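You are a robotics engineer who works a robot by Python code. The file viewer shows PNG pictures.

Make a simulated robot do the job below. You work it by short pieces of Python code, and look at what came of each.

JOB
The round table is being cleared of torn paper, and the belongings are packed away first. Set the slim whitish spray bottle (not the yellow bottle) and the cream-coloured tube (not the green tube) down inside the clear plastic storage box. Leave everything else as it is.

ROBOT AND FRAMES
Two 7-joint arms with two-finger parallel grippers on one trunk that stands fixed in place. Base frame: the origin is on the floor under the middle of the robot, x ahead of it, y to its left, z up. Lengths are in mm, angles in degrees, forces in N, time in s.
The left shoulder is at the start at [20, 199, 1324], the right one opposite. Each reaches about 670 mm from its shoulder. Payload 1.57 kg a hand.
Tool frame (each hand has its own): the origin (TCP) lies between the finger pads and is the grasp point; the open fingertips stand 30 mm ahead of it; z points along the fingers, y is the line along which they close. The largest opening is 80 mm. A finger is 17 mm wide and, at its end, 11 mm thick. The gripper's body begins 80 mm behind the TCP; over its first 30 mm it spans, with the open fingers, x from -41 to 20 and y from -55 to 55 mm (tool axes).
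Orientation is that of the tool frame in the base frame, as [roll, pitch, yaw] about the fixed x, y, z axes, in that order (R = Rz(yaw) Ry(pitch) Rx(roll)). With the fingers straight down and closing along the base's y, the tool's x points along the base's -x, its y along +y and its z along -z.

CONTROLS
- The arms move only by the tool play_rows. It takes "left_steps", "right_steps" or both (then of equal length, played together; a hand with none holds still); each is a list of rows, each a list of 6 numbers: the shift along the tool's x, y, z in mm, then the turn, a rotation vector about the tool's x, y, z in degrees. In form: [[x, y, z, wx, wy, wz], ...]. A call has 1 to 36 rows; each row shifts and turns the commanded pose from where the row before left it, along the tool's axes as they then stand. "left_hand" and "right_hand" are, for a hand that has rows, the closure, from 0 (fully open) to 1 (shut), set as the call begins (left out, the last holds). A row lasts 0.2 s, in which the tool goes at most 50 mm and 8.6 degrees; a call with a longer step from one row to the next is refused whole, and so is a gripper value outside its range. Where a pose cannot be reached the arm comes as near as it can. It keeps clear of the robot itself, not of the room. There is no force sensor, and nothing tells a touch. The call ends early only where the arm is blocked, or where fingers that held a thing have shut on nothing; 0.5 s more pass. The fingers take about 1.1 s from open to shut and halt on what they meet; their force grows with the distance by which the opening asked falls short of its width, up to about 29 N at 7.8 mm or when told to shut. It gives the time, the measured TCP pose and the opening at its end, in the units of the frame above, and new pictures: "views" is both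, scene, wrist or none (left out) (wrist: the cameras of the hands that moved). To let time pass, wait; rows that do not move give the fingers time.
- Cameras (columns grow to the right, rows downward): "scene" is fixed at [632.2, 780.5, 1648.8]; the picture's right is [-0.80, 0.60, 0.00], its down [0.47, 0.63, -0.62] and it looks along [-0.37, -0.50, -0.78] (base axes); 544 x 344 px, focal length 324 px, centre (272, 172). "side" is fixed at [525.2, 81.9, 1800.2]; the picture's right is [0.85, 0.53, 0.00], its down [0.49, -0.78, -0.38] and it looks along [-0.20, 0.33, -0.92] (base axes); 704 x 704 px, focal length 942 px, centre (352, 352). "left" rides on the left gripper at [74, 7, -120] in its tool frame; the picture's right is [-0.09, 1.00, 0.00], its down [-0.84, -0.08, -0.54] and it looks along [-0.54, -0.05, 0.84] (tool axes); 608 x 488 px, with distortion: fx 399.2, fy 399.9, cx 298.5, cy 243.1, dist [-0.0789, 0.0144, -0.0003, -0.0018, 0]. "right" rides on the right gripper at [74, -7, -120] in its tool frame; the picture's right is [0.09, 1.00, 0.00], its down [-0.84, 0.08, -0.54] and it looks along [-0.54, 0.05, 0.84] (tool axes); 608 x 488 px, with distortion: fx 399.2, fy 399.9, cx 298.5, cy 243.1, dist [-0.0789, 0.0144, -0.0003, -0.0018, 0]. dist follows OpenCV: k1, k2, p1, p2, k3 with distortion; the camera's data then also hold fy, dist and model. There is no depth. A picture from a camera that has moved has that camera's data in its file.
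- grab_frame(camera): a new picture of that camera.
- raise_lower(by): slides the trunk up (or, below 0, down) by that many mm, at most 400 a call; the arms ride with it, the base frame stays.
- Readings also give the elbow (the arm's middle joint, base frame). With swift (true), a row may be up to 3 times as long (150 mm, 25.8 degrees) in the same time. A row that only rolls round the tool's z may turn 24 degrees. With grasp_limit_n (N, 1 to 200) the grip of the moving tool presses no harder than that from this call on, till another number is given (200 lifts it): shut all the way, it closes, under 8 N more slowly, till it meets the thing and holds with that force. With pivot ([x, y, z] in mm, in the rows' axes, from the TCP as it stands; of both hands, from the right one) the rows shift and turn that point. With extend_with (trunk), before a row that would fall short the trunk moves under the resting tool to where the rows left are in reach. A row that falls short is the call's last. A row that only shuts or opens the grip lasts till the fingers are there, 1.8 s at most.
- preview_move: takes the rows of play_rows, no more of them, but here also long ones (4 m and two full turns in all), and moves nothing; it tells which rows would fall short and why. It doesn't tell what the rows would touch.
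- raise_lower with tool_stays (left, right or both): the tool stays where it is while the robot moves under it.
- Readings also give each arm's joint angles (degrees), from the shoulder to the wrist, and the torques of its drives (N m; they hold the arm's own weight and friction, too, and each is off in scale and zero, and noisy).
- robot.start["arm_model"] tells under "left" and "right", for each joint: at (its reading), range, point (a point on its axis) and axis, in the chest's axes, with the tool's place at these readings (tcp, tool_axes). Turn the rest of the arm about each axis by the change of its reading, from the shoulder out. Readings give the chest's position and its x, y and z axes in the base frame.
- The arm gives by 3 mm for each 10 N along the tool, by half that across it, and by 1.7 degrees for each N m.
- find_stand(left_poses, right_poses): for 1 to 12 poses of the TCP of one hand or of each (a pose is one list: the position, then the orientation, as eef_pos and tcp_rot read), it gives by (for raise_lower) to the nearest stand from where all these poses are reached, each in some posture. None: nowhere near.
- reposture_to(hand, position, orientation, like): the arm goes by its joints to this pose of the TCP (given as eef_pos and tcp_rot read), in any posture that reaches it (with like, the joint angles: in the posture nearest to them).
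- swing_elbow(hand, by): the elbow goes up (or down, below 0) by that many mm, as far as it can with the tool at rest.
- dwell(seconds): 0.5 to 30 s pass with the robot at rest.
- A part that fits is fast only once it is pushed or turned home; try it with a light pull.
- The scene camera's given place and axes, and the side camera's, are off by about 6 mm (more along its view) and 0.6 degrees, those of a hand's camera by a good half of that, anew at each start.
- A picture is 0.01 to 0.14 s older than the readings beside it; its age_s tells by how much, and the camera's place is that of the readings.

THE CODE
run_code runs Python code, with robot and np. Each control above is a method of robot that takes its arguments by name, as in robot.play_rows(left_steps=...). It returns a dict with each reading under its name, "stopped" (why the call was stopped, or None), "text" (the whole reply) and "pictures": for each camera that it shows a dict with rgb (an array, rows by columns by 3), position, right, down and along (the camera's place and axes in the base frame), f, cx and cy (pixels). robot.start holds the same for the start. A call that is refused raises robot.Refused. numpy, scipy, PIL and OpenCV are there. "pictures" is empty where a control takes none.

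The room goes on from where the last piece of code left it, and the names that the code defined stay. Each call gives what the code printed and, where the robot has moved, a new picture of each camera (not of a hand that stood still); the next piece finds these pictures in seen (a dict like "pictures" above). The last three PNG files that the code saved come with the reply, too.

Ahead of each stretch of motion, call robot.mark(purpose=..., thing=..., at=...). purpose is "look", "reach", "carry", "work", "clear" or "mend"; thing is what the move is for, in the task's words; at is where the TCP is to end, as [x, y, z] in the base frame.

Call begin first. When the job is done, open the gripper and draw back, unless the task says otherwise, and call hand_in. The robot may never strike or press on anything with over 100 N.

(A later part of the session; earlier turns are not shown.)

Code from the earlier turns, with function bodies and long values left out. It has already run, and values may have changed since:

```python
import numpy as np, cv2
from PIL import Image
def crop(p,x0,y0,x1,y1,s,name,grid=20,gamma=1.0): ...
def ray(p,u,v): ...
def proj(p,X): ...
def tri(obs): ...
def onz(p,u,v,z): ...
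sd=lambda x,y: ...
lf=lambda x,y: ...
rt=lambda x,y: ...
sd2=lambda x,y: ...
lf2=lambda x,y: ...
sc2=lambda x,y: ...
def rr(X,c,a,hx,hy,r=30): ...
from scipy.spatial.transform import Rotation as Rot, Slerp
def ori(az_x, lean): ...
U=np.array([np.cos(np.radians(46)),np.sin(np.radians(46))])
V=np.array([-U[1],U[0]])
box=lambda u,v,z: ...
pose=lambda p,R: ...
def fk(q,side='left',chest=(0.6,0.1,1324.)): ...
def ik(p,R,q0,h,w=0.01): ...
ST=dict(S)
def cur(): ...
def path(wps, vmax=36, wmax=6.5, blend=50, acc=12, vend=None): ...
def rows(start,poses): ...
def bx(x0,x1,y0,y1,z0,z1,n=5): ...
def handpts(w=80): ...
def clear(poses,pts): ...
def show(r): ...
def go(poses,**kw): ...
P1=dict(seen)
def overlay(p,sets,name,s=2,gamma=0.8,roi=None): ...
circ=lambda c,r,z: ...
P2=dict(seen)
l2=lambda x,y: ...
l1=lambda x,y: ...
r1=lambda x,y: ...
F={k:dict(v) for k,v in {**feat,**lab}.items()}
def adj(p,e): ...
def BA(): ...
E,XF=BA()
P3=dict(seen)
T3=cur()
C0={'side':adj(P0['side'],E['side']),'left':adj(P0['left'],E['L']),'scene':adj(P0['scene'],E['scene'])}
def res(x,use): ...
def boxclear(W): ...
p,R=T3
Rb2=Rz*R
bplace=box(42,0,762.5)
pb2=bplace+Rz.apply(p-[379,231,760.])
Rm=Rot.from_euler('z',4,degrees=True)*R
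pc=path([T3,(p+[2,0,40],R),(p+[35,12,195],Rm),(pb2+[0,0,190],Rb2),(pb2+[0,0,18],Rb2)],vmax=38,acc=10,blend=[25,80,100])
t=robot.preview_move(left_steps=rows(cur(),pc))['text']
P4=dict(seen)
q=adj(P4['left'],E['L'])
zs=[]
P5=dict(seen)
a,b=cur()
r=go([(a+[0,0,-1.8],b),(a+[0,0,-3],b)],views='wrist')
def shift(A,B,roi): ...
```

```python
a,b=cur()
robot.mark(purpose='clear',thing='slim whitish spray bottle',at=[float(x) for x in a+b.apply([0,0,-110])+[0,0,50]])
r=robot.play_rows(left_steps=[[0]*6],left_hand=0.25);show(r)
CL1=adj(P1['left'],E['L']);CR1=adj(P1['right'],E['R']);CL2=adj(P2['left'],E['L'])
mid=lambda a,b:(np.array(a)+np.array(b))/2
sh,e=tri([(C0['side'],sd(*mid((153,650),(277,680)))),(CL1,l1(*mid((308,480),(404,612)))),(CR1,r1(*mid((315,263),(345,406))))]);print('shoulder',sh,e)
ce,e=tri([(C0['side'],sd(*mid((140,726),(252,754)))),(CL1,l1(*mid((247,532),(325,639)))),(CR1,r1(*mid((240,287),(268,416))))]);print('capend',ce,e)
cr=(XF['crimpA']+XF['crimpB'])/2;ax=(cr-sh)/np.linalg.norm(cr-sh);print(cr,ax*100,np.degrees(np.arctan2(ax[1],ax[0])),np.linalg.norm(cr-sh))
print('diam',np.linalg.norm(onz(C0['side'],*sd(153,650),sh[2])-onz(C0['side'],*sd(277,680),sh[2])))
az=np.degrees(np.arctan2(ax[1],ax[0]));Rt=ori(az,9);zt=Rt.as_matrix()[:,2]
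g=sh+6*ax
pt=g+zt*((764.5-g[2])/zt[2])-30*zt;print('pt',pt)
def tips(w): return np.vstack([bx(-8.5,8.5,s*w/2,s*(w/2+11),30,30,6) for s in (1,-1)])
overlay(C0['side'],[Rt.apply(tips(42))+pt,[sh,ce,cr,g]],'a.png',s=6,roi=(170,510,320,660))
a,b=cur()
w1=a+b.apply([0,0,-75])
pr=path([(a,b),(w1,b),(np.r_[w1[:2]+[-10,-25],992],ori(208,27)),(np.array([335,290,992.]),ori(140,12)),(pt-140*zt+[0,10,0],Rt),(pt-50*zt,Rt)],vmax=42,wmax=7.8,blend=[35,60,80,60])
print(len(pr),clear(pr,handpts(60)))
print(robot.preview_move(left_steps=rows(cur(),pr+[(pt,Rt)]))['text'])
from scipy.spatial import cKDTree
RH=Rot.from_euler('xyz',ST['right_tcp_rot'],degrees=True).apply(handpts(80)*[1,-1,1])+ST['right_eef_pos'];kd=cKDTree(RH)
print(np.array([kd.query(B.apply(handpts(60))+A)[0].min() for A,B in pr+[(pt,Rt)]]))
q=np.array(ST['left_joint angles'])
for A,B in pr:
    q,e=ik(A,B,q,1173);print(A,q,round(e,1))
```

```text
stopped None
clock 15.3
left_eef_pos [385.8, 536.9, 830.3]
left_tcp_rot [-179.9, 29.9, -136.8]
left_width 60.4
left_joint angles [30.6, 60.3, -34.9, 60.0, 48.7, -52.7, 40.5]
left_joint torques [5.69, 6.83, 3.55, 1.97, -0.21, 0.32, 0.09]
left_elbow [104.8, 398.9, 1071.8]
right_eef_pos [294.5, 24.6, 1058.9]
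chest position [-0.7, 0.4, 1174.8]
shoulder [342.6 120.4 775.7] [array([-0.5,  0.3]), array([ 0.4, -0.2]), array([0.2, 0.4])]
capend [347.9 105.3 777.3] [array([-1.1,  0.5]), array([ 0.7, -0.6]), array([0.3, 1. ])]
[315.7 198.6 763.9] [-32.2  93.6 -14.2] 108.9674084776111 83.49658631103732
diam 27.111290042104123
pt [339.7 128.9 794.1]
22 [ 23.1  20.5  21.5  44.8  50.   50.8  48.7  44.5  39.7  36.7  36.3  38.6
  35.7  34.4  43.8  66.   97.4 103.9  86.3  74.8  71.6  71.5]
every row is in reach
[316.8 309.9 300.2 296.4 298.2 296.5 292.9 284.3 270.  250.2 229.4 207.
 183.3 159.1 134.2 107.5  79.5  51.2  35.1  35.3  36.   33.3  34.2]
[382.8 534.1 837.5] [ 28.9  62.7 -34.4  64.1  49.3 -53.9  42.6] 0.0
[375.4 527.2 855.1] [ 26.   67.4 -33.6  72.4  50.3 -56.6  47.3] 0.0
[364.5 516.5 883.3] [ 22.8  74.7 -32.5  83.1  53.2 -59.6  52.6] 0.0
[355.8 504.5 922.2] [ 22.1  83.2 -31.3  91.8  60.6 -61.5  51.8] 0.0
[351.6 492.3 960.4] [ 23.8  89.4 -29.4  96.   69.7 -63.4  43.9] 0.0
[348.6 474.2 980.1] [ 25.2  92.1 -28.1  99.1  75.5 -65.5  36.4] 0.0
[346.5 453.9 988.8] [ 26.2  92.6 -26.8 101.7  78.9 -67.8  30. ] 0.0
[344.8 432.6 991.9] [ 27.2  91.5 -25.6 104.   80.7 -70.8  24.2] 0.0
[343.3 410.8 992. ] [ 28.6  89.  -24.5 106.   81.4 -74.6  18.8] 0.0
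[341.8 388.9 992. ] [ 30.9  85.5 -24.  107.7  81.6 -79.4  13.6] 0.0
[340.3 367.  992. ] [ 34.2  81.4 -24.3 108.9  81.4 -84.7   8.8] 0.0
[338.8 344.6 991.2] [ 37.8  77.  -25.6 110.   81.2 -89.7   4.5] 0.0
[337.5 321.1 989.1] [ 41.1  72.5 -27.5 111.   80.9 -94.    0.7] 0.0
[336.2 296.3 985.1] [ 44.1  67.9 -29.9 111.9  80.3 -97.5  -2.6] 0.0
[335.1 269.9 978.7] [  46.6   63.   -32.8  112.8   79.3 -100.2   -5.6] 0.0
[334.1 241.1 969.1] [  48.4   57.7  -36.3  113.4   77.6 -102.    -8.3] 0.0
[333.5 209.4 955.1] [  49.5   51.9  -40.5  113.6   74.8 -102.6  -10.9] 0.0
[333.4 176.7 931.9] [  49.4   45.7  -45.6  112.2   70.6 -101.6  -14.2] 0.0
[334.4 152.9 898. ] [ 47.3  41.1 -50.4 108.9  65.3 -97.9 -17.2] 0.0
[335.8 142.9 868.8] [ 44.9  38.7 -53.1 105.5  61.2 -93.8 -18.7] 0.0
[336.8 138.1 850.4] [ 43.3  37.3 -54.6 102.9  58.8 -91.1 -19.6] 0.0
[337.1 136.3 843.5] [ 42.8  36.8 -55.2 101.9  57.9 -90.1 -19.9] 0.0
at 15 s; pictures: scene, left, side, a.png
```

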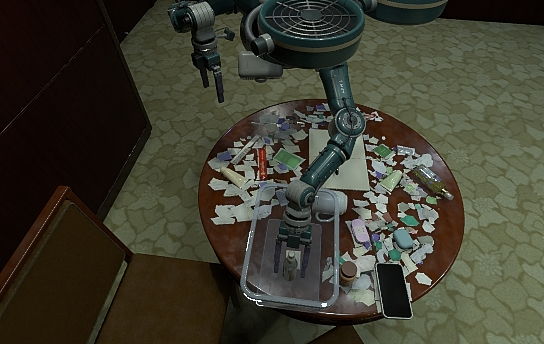

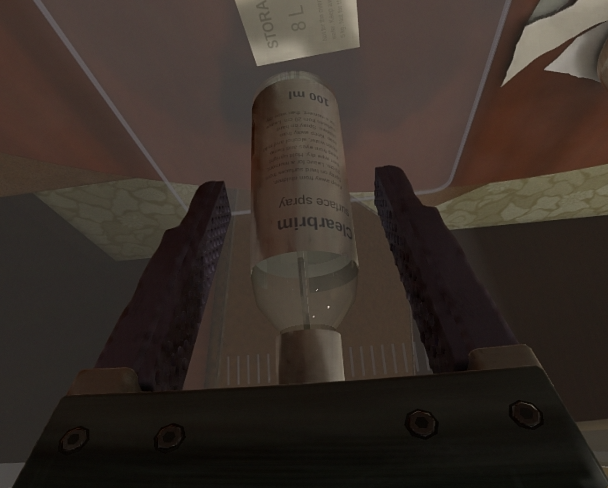

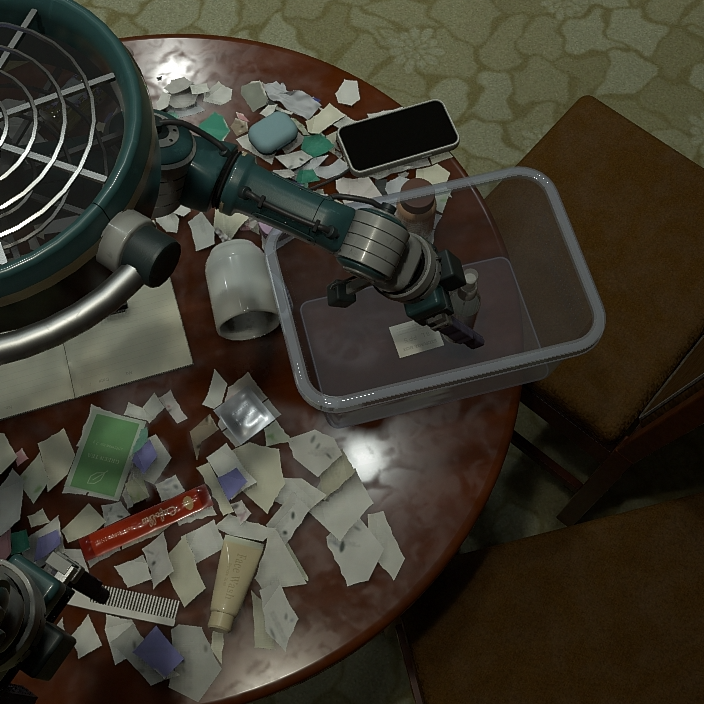

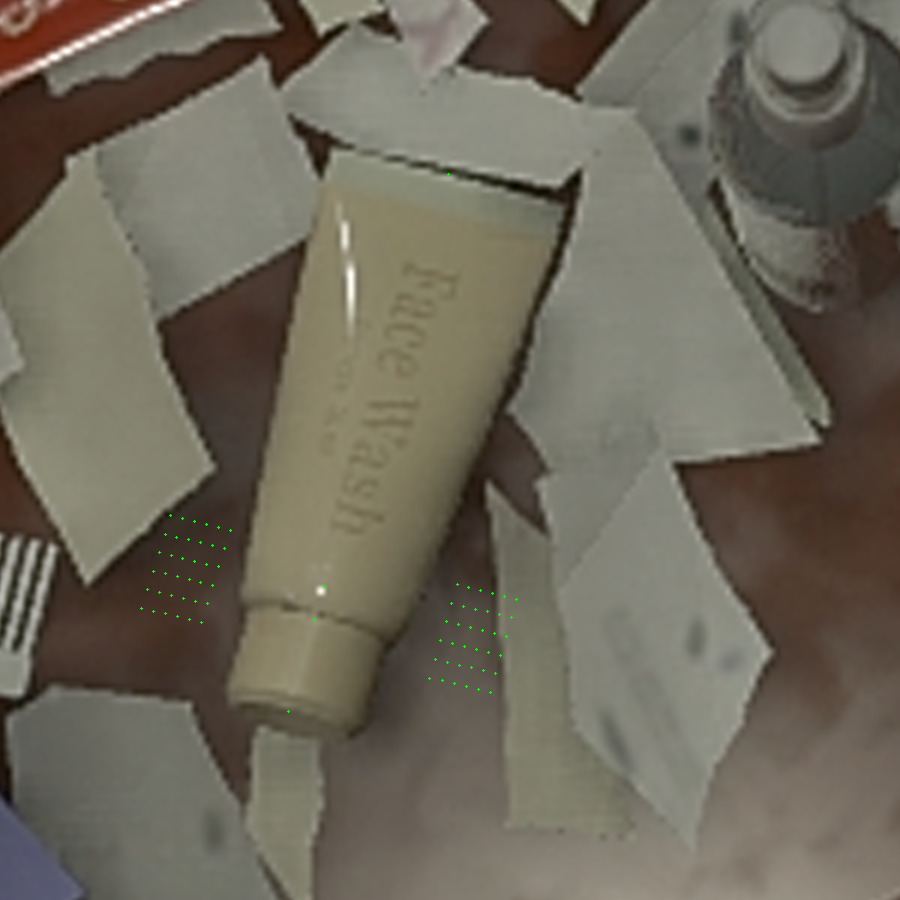

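```python
a,b=cur()
w1=a+b.apply([0,0,-55])+[0,0,25]
w2=(np.r_[w1[:2]+[-12,-30],962],ori(210,27))
pa=path([(a,b),(w1,b),w2],vmax=42,wmax=7.8,acc=14,vend=22,blend=[40])
pr=path([w2,(np.array([347,420,990.]),ori(182,21)),(np.array([338,290,988.]),ori(140,12)),(pt-125*zt+[0,12,0],Rt),(pt-45*zt,Rt)],vmax=42,wmax=7.8,acc=20,vend=12,blend=[50,70,60])
print(clear(pa,handpts(60)),clear(pr,handpts(60)))
print(np.array([kd.query(B.apply(handpts(60))+A)[0].min() for A,B in pr]))
t=robot.preview_move(left_steps=rows(cur(),pa+pr+[(pt,Rt)]))['text'];print(t)
if t.startswith('every') and clear(pa+pr,handpts(60)).min()>18:
    robot.mark(purpose='clear',thing='slim whitish spray bottle',at=[float(x) for x in w2[0]])
    r=go(pa)
    if r['stopped'] is None:
        robot.mark(purpose='reach',thing='cream-coloured tube',at=[float(x) for x in pt])
        r=robot.play_rows(left_steps=rows(w2,pr),left_hand=1-42/80);show(r)
```

```text
[24.2 25.2 30.4 50.3 45.  46.3] [43.9 39.7 37.1 35.9 35.1 34.6 34.4 36.6 32.4 31.5 41.8 64.8 94.9 93.6
 79.1 71.9 70.7 71.3]
[299.5 298.7 297.8 287.6 275.3 255.2 233.5 209.5 185.2 160.3 134.7 107.6
  79.6  54.5  37.8  35.9  34.7  32.4]
every row is in reach
stopped None
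clock 17.0
left_eef_pos [353.5, 486.3, 964.5]
left_tcp_rot [-179.8, 27.1, -149.8]
left_width 60.4
left_joint angles [22.7, 88.5, -26.7, 95.9, 70.9, -64.7, 41.1]
left_joint torques [4.16, 7.3, 4.38, 0.77, -0.14, 0.35, 0.12]
left_elbow [49.1, 436.2, 1165.8]
right_eef_pos [294.5, 24.6, 1058.8]
chest position [-0.7, 0.4, 1174.8]
stopped None
clock 21.1
left_eef_pos [338.4, 134.8, 839.7]
left_tcp_rot [179.9, 9.0, 108.9]
left_width 42.6
left_joint angles [41.3, 35.4, -53.7, 100.9, 56.2, -90.5, -21.1]
left_joint torques [6.8, 1.15, 3.63, 2.97, 0.03, 0.15, 0.12]
left_elbow [166.9, 321.8, 1029.1]
right_eef_pos [294.5, 24.6, 1058.8]
chest position [-0.7, 0.4, 1174.8]
at 21 s; pictures: scene, left, side
```

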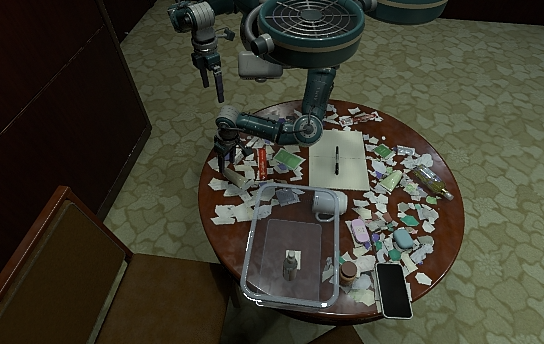

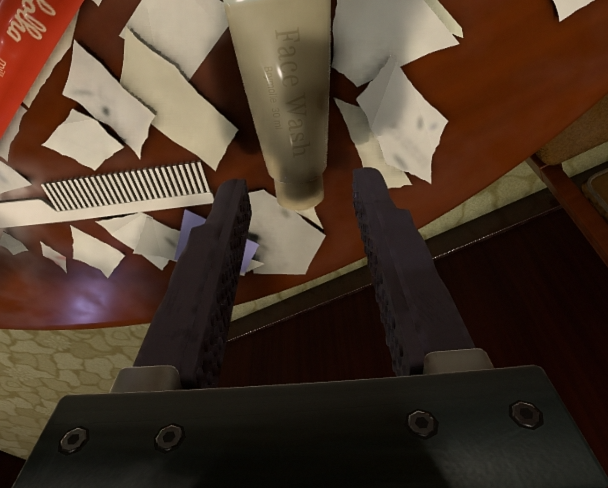

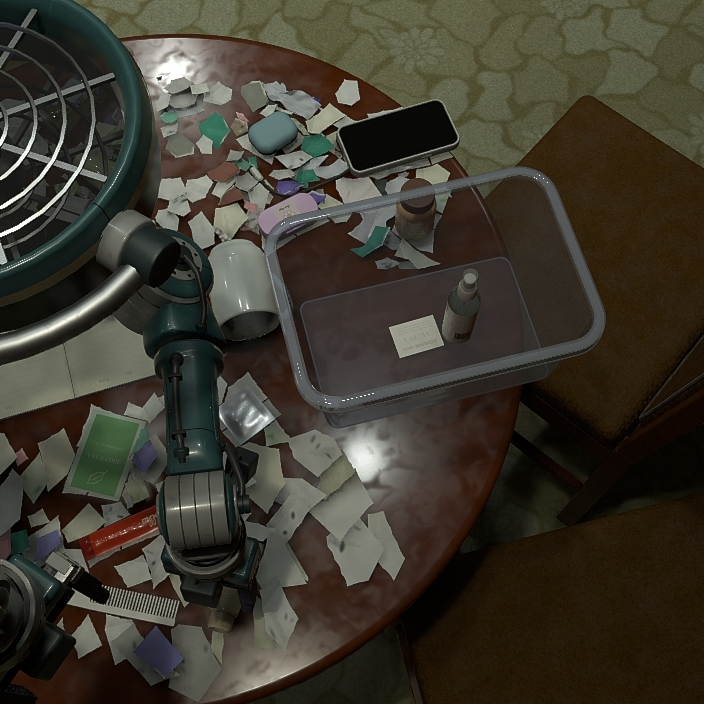

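```python
P6=dict(seen);q=adj(P6['left'],E['L'])
overlay(q,[Rt.apply(tips(42.6))+pt,[sh,ce,cr,g],[XF[k] for k in ('corner2','corner3','stripA','stripB','stripC','gA','gB','spot3','corner4','corner5')]],'a.png',s=5,gamma=0.6,roi=(200,60,460,250))
for k,uv in (('corner3',(238,129)),('corner2',(216,171)),('stripB',(334,98)),('corner5',(431,183)),('corner4',(448,121))):
    print(k,*tri([(q,uv),(C0['side'],F[k]['side']),(C0['left'],F[k]['left'])]),XF[k])
print(tri([(q,(297,176)),(C0['side'],sd(*mid((153,650),(277,680)))),(CR1,r1(*mid((315,263),(345,406))))]))
```

```text
corner3 [309.9 132.3 767.5] [array([ 2.4, -0.3]), array([-1. , -0.3]), array([ 0. , -0.1])] [311.1 132.9 768.4]
corner2 [301.7 104.3 763.9] [array([ 2. , -0.7]), array([-0.9, -0.4]), array([-0.2,  0.1])] [302.6 104.3 763.2]
stripB [351.9 156.6 764.3] [array([ 3.9, -0.3]), array([-0.9, -0. ]), array([-0.2, -0.8])] [352.8 157.1 764. ]
corner5 [418.  123.2 763.5] [array([ 2.7, -0.6]), array([-0.7,  0.3]), array([-0.2, -0.6])] [419.1 123.8 765. ]
corner4 [411.4 158.3 760.5] [array([ 3. , -1.5]), array([-1.1,  0.5]), array([-0.1, -0.3])] [412.1 159.4 763.2]
(array([341.9, 119.8, 777.9]), [array([ 2.3, -1.4]), array([-1.6,  0.1]), array([0.1, 0.4])])
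at 21 s; pictures: a.png
```

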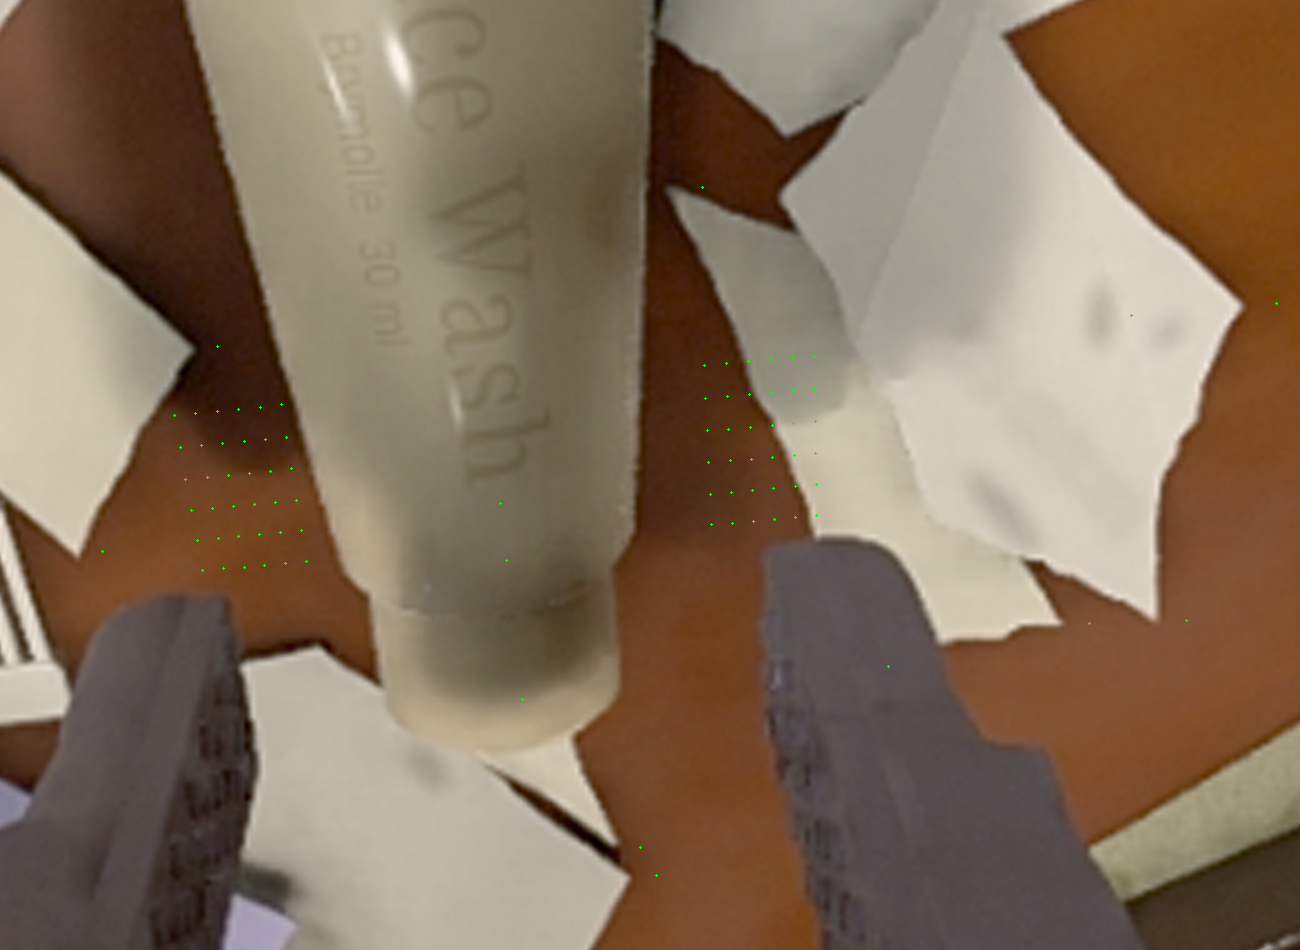

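```python
ptg=pt+Rt.apply([0,-2.6,0])+[0,0,1.5]
robot.mark(purpose='reach',thing='cream-coloured tube',at=[float(x) for x in ptg])
r=go(path([cur(),(ptg,Rt)],vmax=18,acc=12,vend=6))
if r['stopped'] is None and np.linalg.norm(cur()[0]-ptg)<3:
    r=robot.play_rows(left_steps=[[0]*6],left_hand=1.0,grasp_limit_n=12);show(r)
```

```text
stopped None
clock 22.4
left_eef_pos [336.8, 127.3, 796.0]
left_tcp_rot [179.9, 9.0, 108.9]
left_width 42.6
left_joint angles [37.8, 32.5, -56.5, 93.8, 51.7, -83.4, -23.7]
left_joint torques [6.9, 0.37, 3.31, 3.05, -0.03, 0.11, 0.11]
left_elbow [159.7, 309.0, 1014.1]
right_eef_pos [294.5, 24.6, 1058.8]
chest position [-0.7, 0.3, 1174.8]
stopped None
clock 23.6
left_eef_pos [336.7, 127.3, 795.9]
left_tcp_rot [179.9, 9.0, 108.9]
left_width 30.8
left_joint angles [37.8, 32.5, -56.5, 93.8, 51.7, -83.4, -23.7]
left_joint torques [7.12, 0.63, 3.4, 2.92, 0.06, 0.11, 0.06]
left_elbow [159.7, 309.0, 1014.1]
right_eef_pos [294.5, 24.6, 1058.8]
chest position [-0.7, 0.4, 1174.8]
at 24 s; pictures: scene, left, side
```

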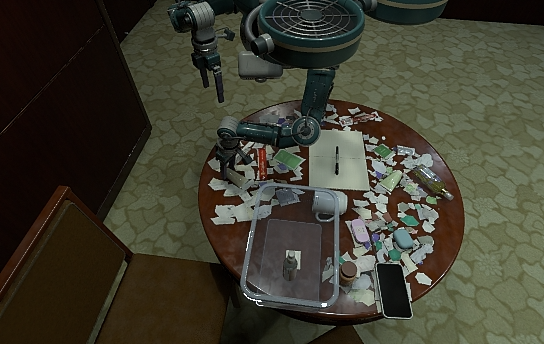

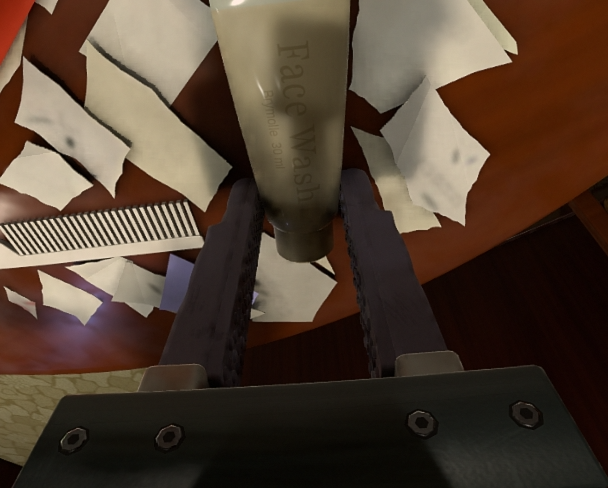

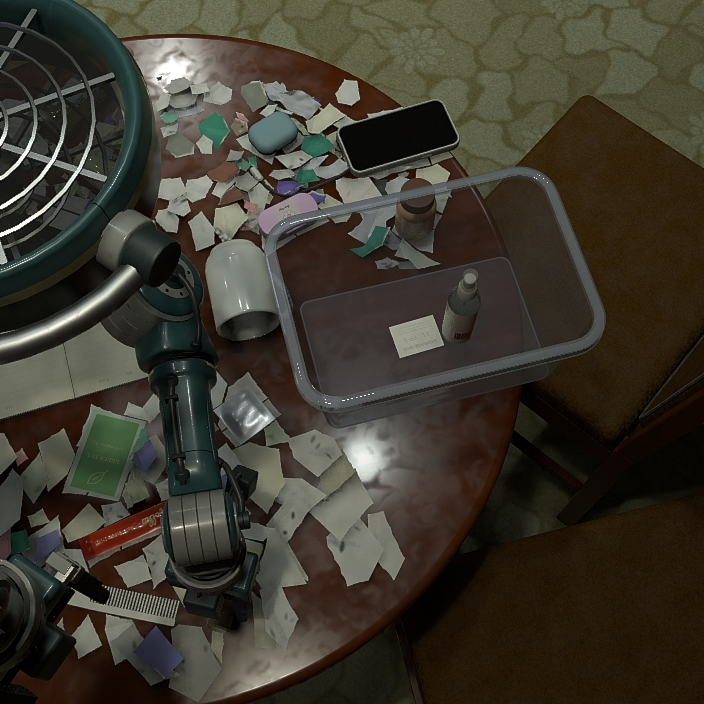

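```python
P7=dict(seen);T7=cur();p,R=T7
off=Rt.apply([0,-2.6,0]);side=np.cross([0,0,1],ax);side/=np.linalg.norm(side)
tubeW=np.array([sh+s*ax+off+k*(14+max(s,0)*0.1)*side+[0,0,dz*(14-max(s,0)*0.14)] for s in np.linspace(-18,84,12) for k,dz in ((1,0),(-1,0),(0,-1),(0,1))])
tubeT=R.inv().apply(tubeW-p)
kb=cKDTree(np.vstack([circ(bplace,19 if z<870 else 11,z) for z in np.linspace(765,912,30)]))
best=[]
for dy in (27,40,55,70,85,100,117):
    Z=Rot.from_euler('z',dy,degrees=True);bb=None
    for u in range(-80,-10,5):
        for v in range(-40,11,5):
            c=box(u,v,p[2]+5);W=(Z*R).apply(np.vstack([handpts(50),tubeT]))+c
            s=(min(boxclear(W),kb.query(W)[0].min()),dy,u,v,boxclear(W),kb.query(W)[0].min())
            if bb is None or s>bb:bb=s
    print(np.array(bb))
```

```text
[ 18.8  27.  -60.  -40.   18.8  30.7]
[ 15.7  40.  -40.  -40.   15.7  19.4]
[ 13.4  55.  -35.  -35.   13.4  18.7]
[ 13.2  70.  -40.  -25.   15.4  13.2]
[ 14.2  85.  -25.   -5.   14.2  15.4]
[ 12.9 100.  -20.   10.   12.9  17.7]
[ 13.7 117.  -15.  -25.   17.6  13.7]
at 24 s; pictures: none, as the robot has not moved
```

```python
Z=Rot.from_euler('z',27.5,degrees=True);Rt2=Z*R
for u,v in [(-55,-40),(-55,-44),(-58,-42),(-60,-46)]:
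    c=box(u,v,p[2]+5);print(u,v,boxclear(Rt2.apply(handpts(50))+c),boxclear(Rt2.apply(tubeT)+c),kb.query(Rt2.apply(handpts(50))+c)[0].min())
pt2=box(-58,-41,p[2]+5.5)
pc=path([T7,(p+[0,2,45],R),(p+[4,55,200],Rot.from_euler('z',6,degrees=True)*R),(pt2+[0,0,192],Rt2),(pt2+[0,0,45],Rt2)],vmax=38,acc=10,blend=[25,80,70])
print(pt2,len(pc),clear(pc+[(pt2,Rt2)],tubeT),clear(pc+[(pt2,Rt2)],handpts(32)))
print(np.array([kd.query(B.apply(handpts(32))+A)[0].min() for A,B in pc]))
print(np.array([kb.query(B.apply(np.vstack([handpts(32),tubeT]))+A)[0].min() for A,B in pc]))
print(robot.preview_move(left_steps=rows(cur(),pc+[(pt2,Rt2)]))['text'])
```

```text
-55 -40 19.33704058019781 18.83763420279314 26.27671587527825
-55 -44 23.19916994254251 14.837634202793126 26.98829076732483
-58 -42 21.263475466757413 16.83763420279317 29.29166544853435
-60 -46 24.517412361496056 12.837634202793197 31.99417036517357
[350.2 438.8 801.4] 19 [152.1 149.1 142.2 124.3  99.   79.2  61.3  45.9  39.8  37.5  37.5  38.2
  36.   29.9  32.   28.6  25.7  23.9  23.2  17.9] [ 73.9  75.5  76.1  81.1  98.  121.1 124.3  98.9  71.7  49.7  40.5  42.8
  44.5  42.8  45.5  41.5  38.5  33.7  30.4  20.4]
[ 29.8  30.7  28.7  31.4  32.3  41.4  64.   94.  128.5 163.5 198.6 233.9
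 268.5 293.7 301.7 304.9 307.3 309.3 310.2]
[280.3 281.8 283.5 279.4 278.1 278.9 267.2 240.  208.9 177.7 148.4 122.2
  98.3  76.9  65.9  59.2  47.2  38.7  36.7]
every row is in reach
at 24 s; pictures: scene, side
```

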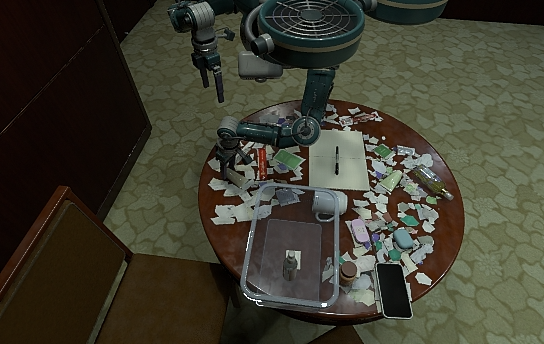

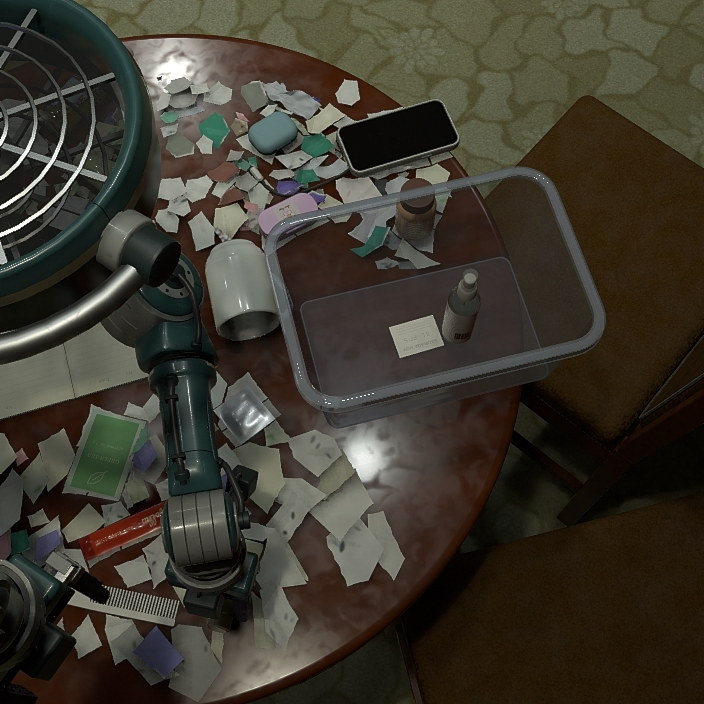

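```python
wm=(p+[2,28,122],Rot.from_euler('z',3,degrees=True)*R)
p1=path([T7,(p+[0,2,45],R),wm],vmax=38,acc=10,vend=22,blend=[25])
p2=path([wm,(p+[4,62,200],Rot.from_euler('z',6,degrees=True)*R),(pt2+[0,0,192],Rt2),(pt2+[0,0,35],Rt2)],vmax=38,acc=18,vend=10,blend=[70,70])
print(clear(p2,tubeT).min(),clear(p2,handpts(32)).min())
t=robot.preview_move(left_steps=rows(cur(),p1+p2))['text'];print(t)
if t.startswith('every'):
    robot.mark(purpose='carry',thing='cream-coloured tube',at=[float(x) for x in pt2])
    r=go(p1,views='wrist');print(shift(P7['left'],r['pictures']['left'],(255,30,335,170)))
    Image.fromarray(r['pictures']['left']['rgb']).save('a.png')
```

```text
22.027075196581976 26.081005761961066
every row is in reach
stopped None
clock 25.3
left_eef_pos [338.8, 157.0, 919.4]
left_tcp_rot [-179.9, 9.1, 112.1]
left_width 30.8
left_joint angles [48.2, 40.1, -46.4, 108.8, 66.2, -102.1, -15.5]
left_joint torques [7.94, 0.83, 3.77, 1.92, 0.02, 0.11, 0.05]
left_elbow [175.7, 339.7, 1057.6]
right_eef_pos [294.5, 24.6, 1058.8]
chest position [-0.7, 0.4, 1174.8]
((0.03509448990573105, -0.1037377058133444), 0.5104781765076849)
at 25 s; pictures: scene, left, side, a.png
```

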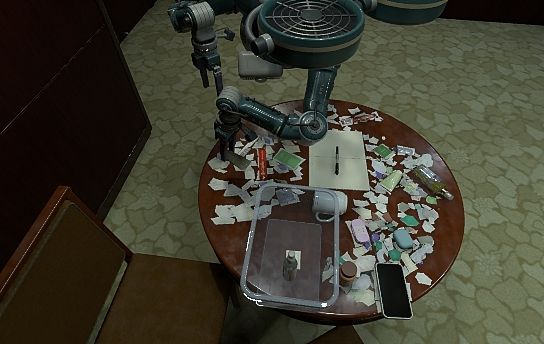

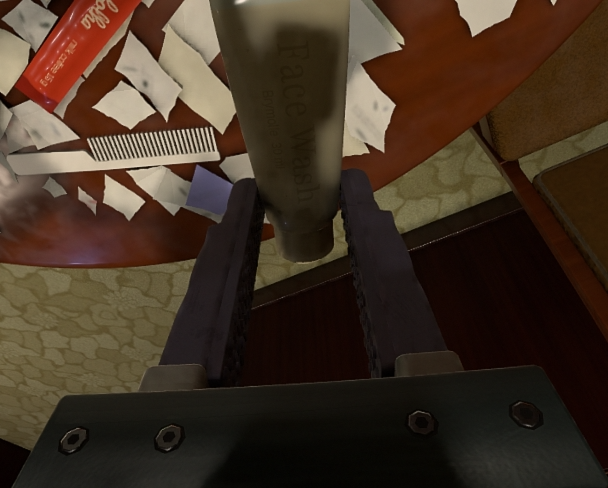

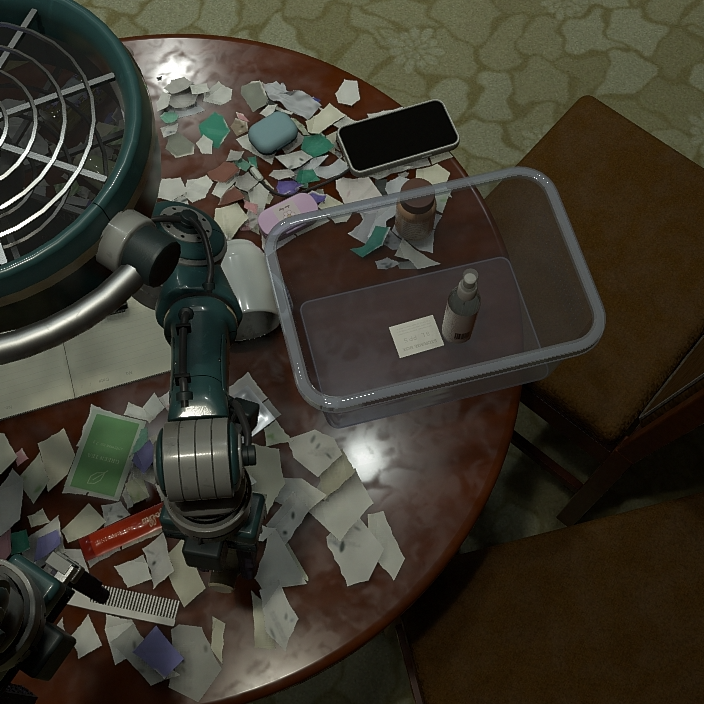

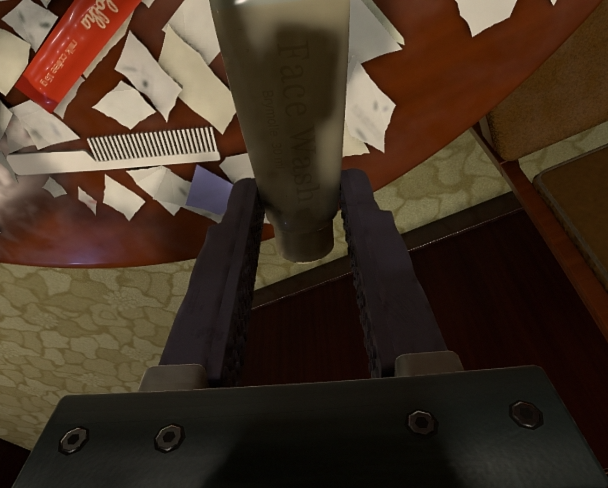

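```python
pt2=box(-58,-40,p[2]+4.5)
p2=path([wm,(p+[4,62,200],Rot.from_euler('z',6,degrees=True)*R),(pt2+[0,0,195]+np.r_[6*V,0],Rt2),(pt2,Rt2)],vmax=38,acc=18,vend=5,blend=[70,65])
print(len(p2),clear(p2,tubeT).min(),clear(p2,handpts(32)).min())
rw=rows(wm,p2)
t=robot.preview_move(left_steps=rw)['text'];print(t)
if t.startswith('every'):
    robot.mark(purpose='carry',thing='cream-coloured tube',at=[float(x) for x in pt2])
    r=robot.play_rows(left_steps=rw);show(r);print(pt2)
```

```text
18 18.778627991613078 19.20227198327299
every row is in reach
stopped None
clock 29.1
left_eef_pos [349.8, 439.8, 799.1]
left_tcp_rot [-179.8, 9.2, 136.6]
left_width 30.8
left_joint angles [40.6, 58.0, -48.0, 51.7, 80.7, -68.8, -59.1]
left_joint torques [6.28, 5.16, 2.95, 1.59, -0.06, 0.03, 0.12]
left_elbow [128.4, 390.5, 1075.7]
right_eef_pos [294.5, 24.6, 1058.8]
chest position [-0.7, 0.4, 1174.8]
[349.5 439.5 800.4]
at 29 s; pictures: scene, left, side
```

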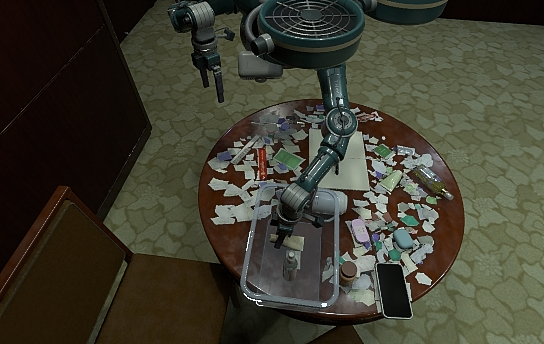

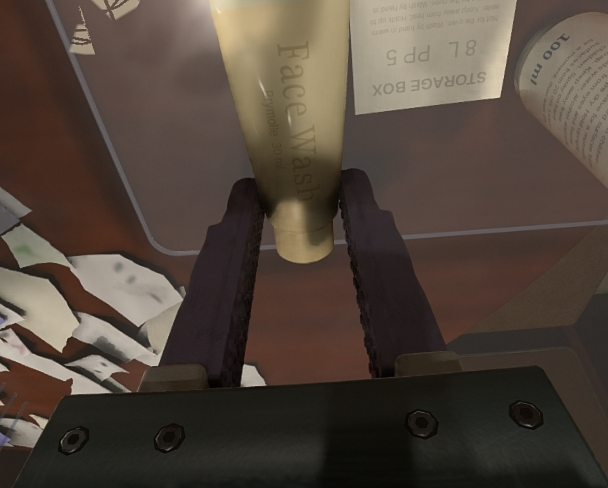

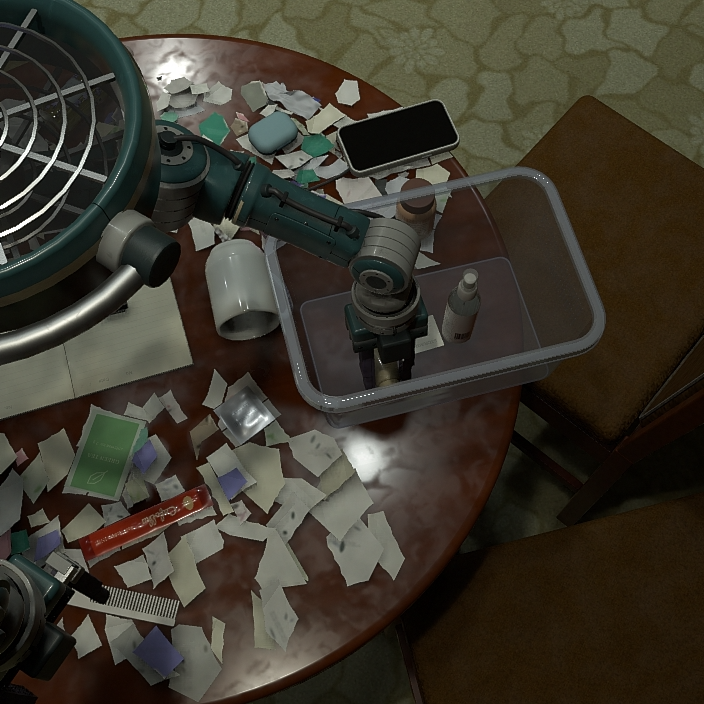

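```python
a,b=cur()
end=a+np.r_[18*V-15*U,215]
pu=path([(a,b),(a+np.r_[4*V,130],b),(end,b)],vmax=40,acc=12,blend=[50])
print(clear(pu,handpts(80)),min(kb.query(B.apply(handpts(80))+A)[0].min() for A,B in pu))
t=robot.preview_move(left_steps=rows(cur(),pu))['text'];print(t)
if t.startswith('every'):
    robot.mark(purpose='clear',thing='cream-coloured tube',at=[float(x) for x in end])
    r=robot.play_rows(left_steps=[[0]*6],left_hand=0.38);show(r)
    r=robot.play_rows(left_steps=rows((a,b),pu),left_hand=0.0);show(r)
```

```text
[19.4 22.1 29.4 34.5 37.4 36.6 49.8 62.3 67.5] 30.321455009038562
every row is in reach
stopped None
clock 29.9
left_eef_pos [349.8, 439.9, 799.1]
left_tcp_rot [-179.8, 9.1, 136.6]
left_width 50.3
left_joint angles [40.6, 58.0, -48.0, 51.8, 80.7, -68.9, -59.1]
left_joint torques [6.52, 5.05, 3.12, 1.42, 0.11, 0.05, 0.07]
left_elbow [128.4, 390.5, 1075.7]
right_eef_pos [294.5, 24.6, 1058.8]
chest position [-0.7, 0.4, 1174.7]
stopped None
clock 32.2
left_eef_pos [325.9, 439.5, 1015.3]
left_tcp_rot [-179.9, 9.2, 136.7]
left_width 80.1
left_joint angles [58.6, 76.1, -37.7, 78.5, 84.9, -103.1, -44.4]
left_joint torques [6.05, 3.35, 3.74, 1.21, 0.01, -0.01, 0.03]
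left_elbow [92.9, 427.5, 1153.4]
right_eef_pos [294.5, 24.6, 1058.8]
chest position [-0.7, 0.4, 1174.7]
at 32 s; pictures: scene, left, side
```

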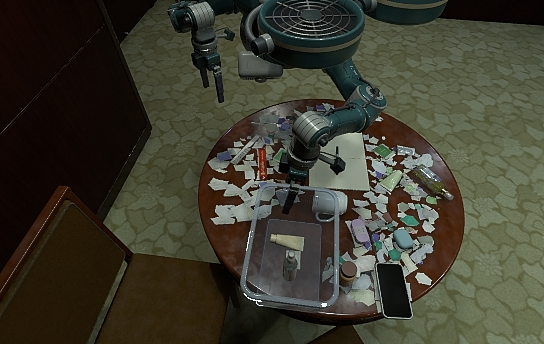

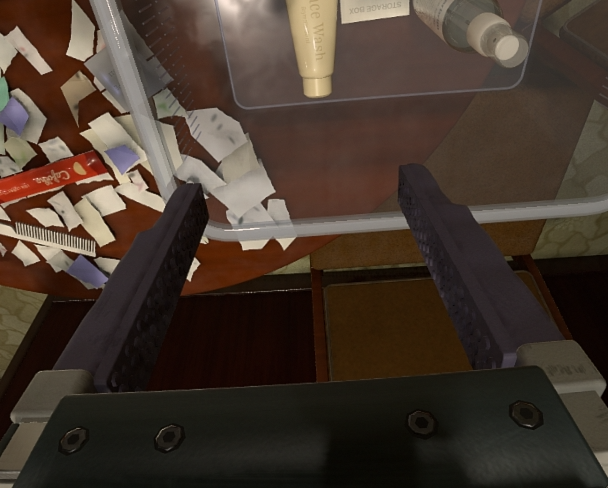

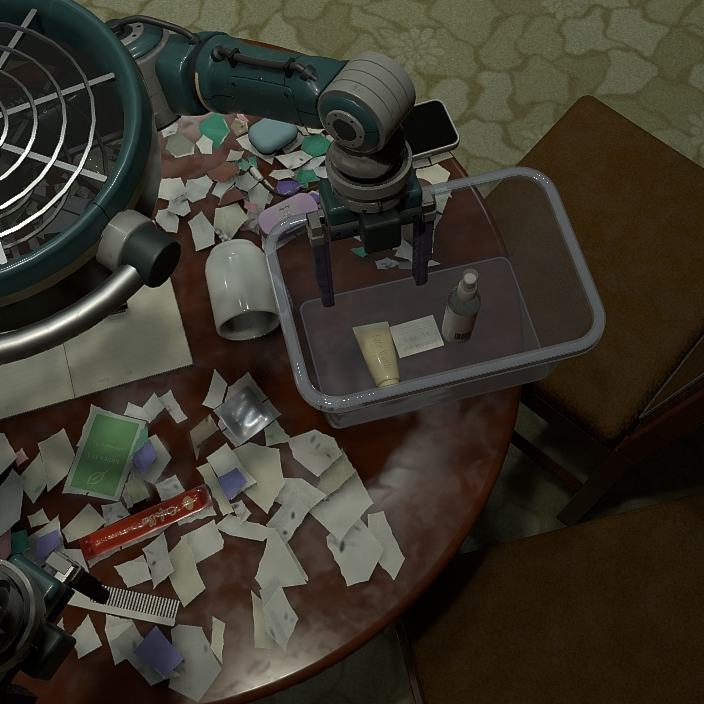

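Request:
hand_in()

```text
Handed in.
```

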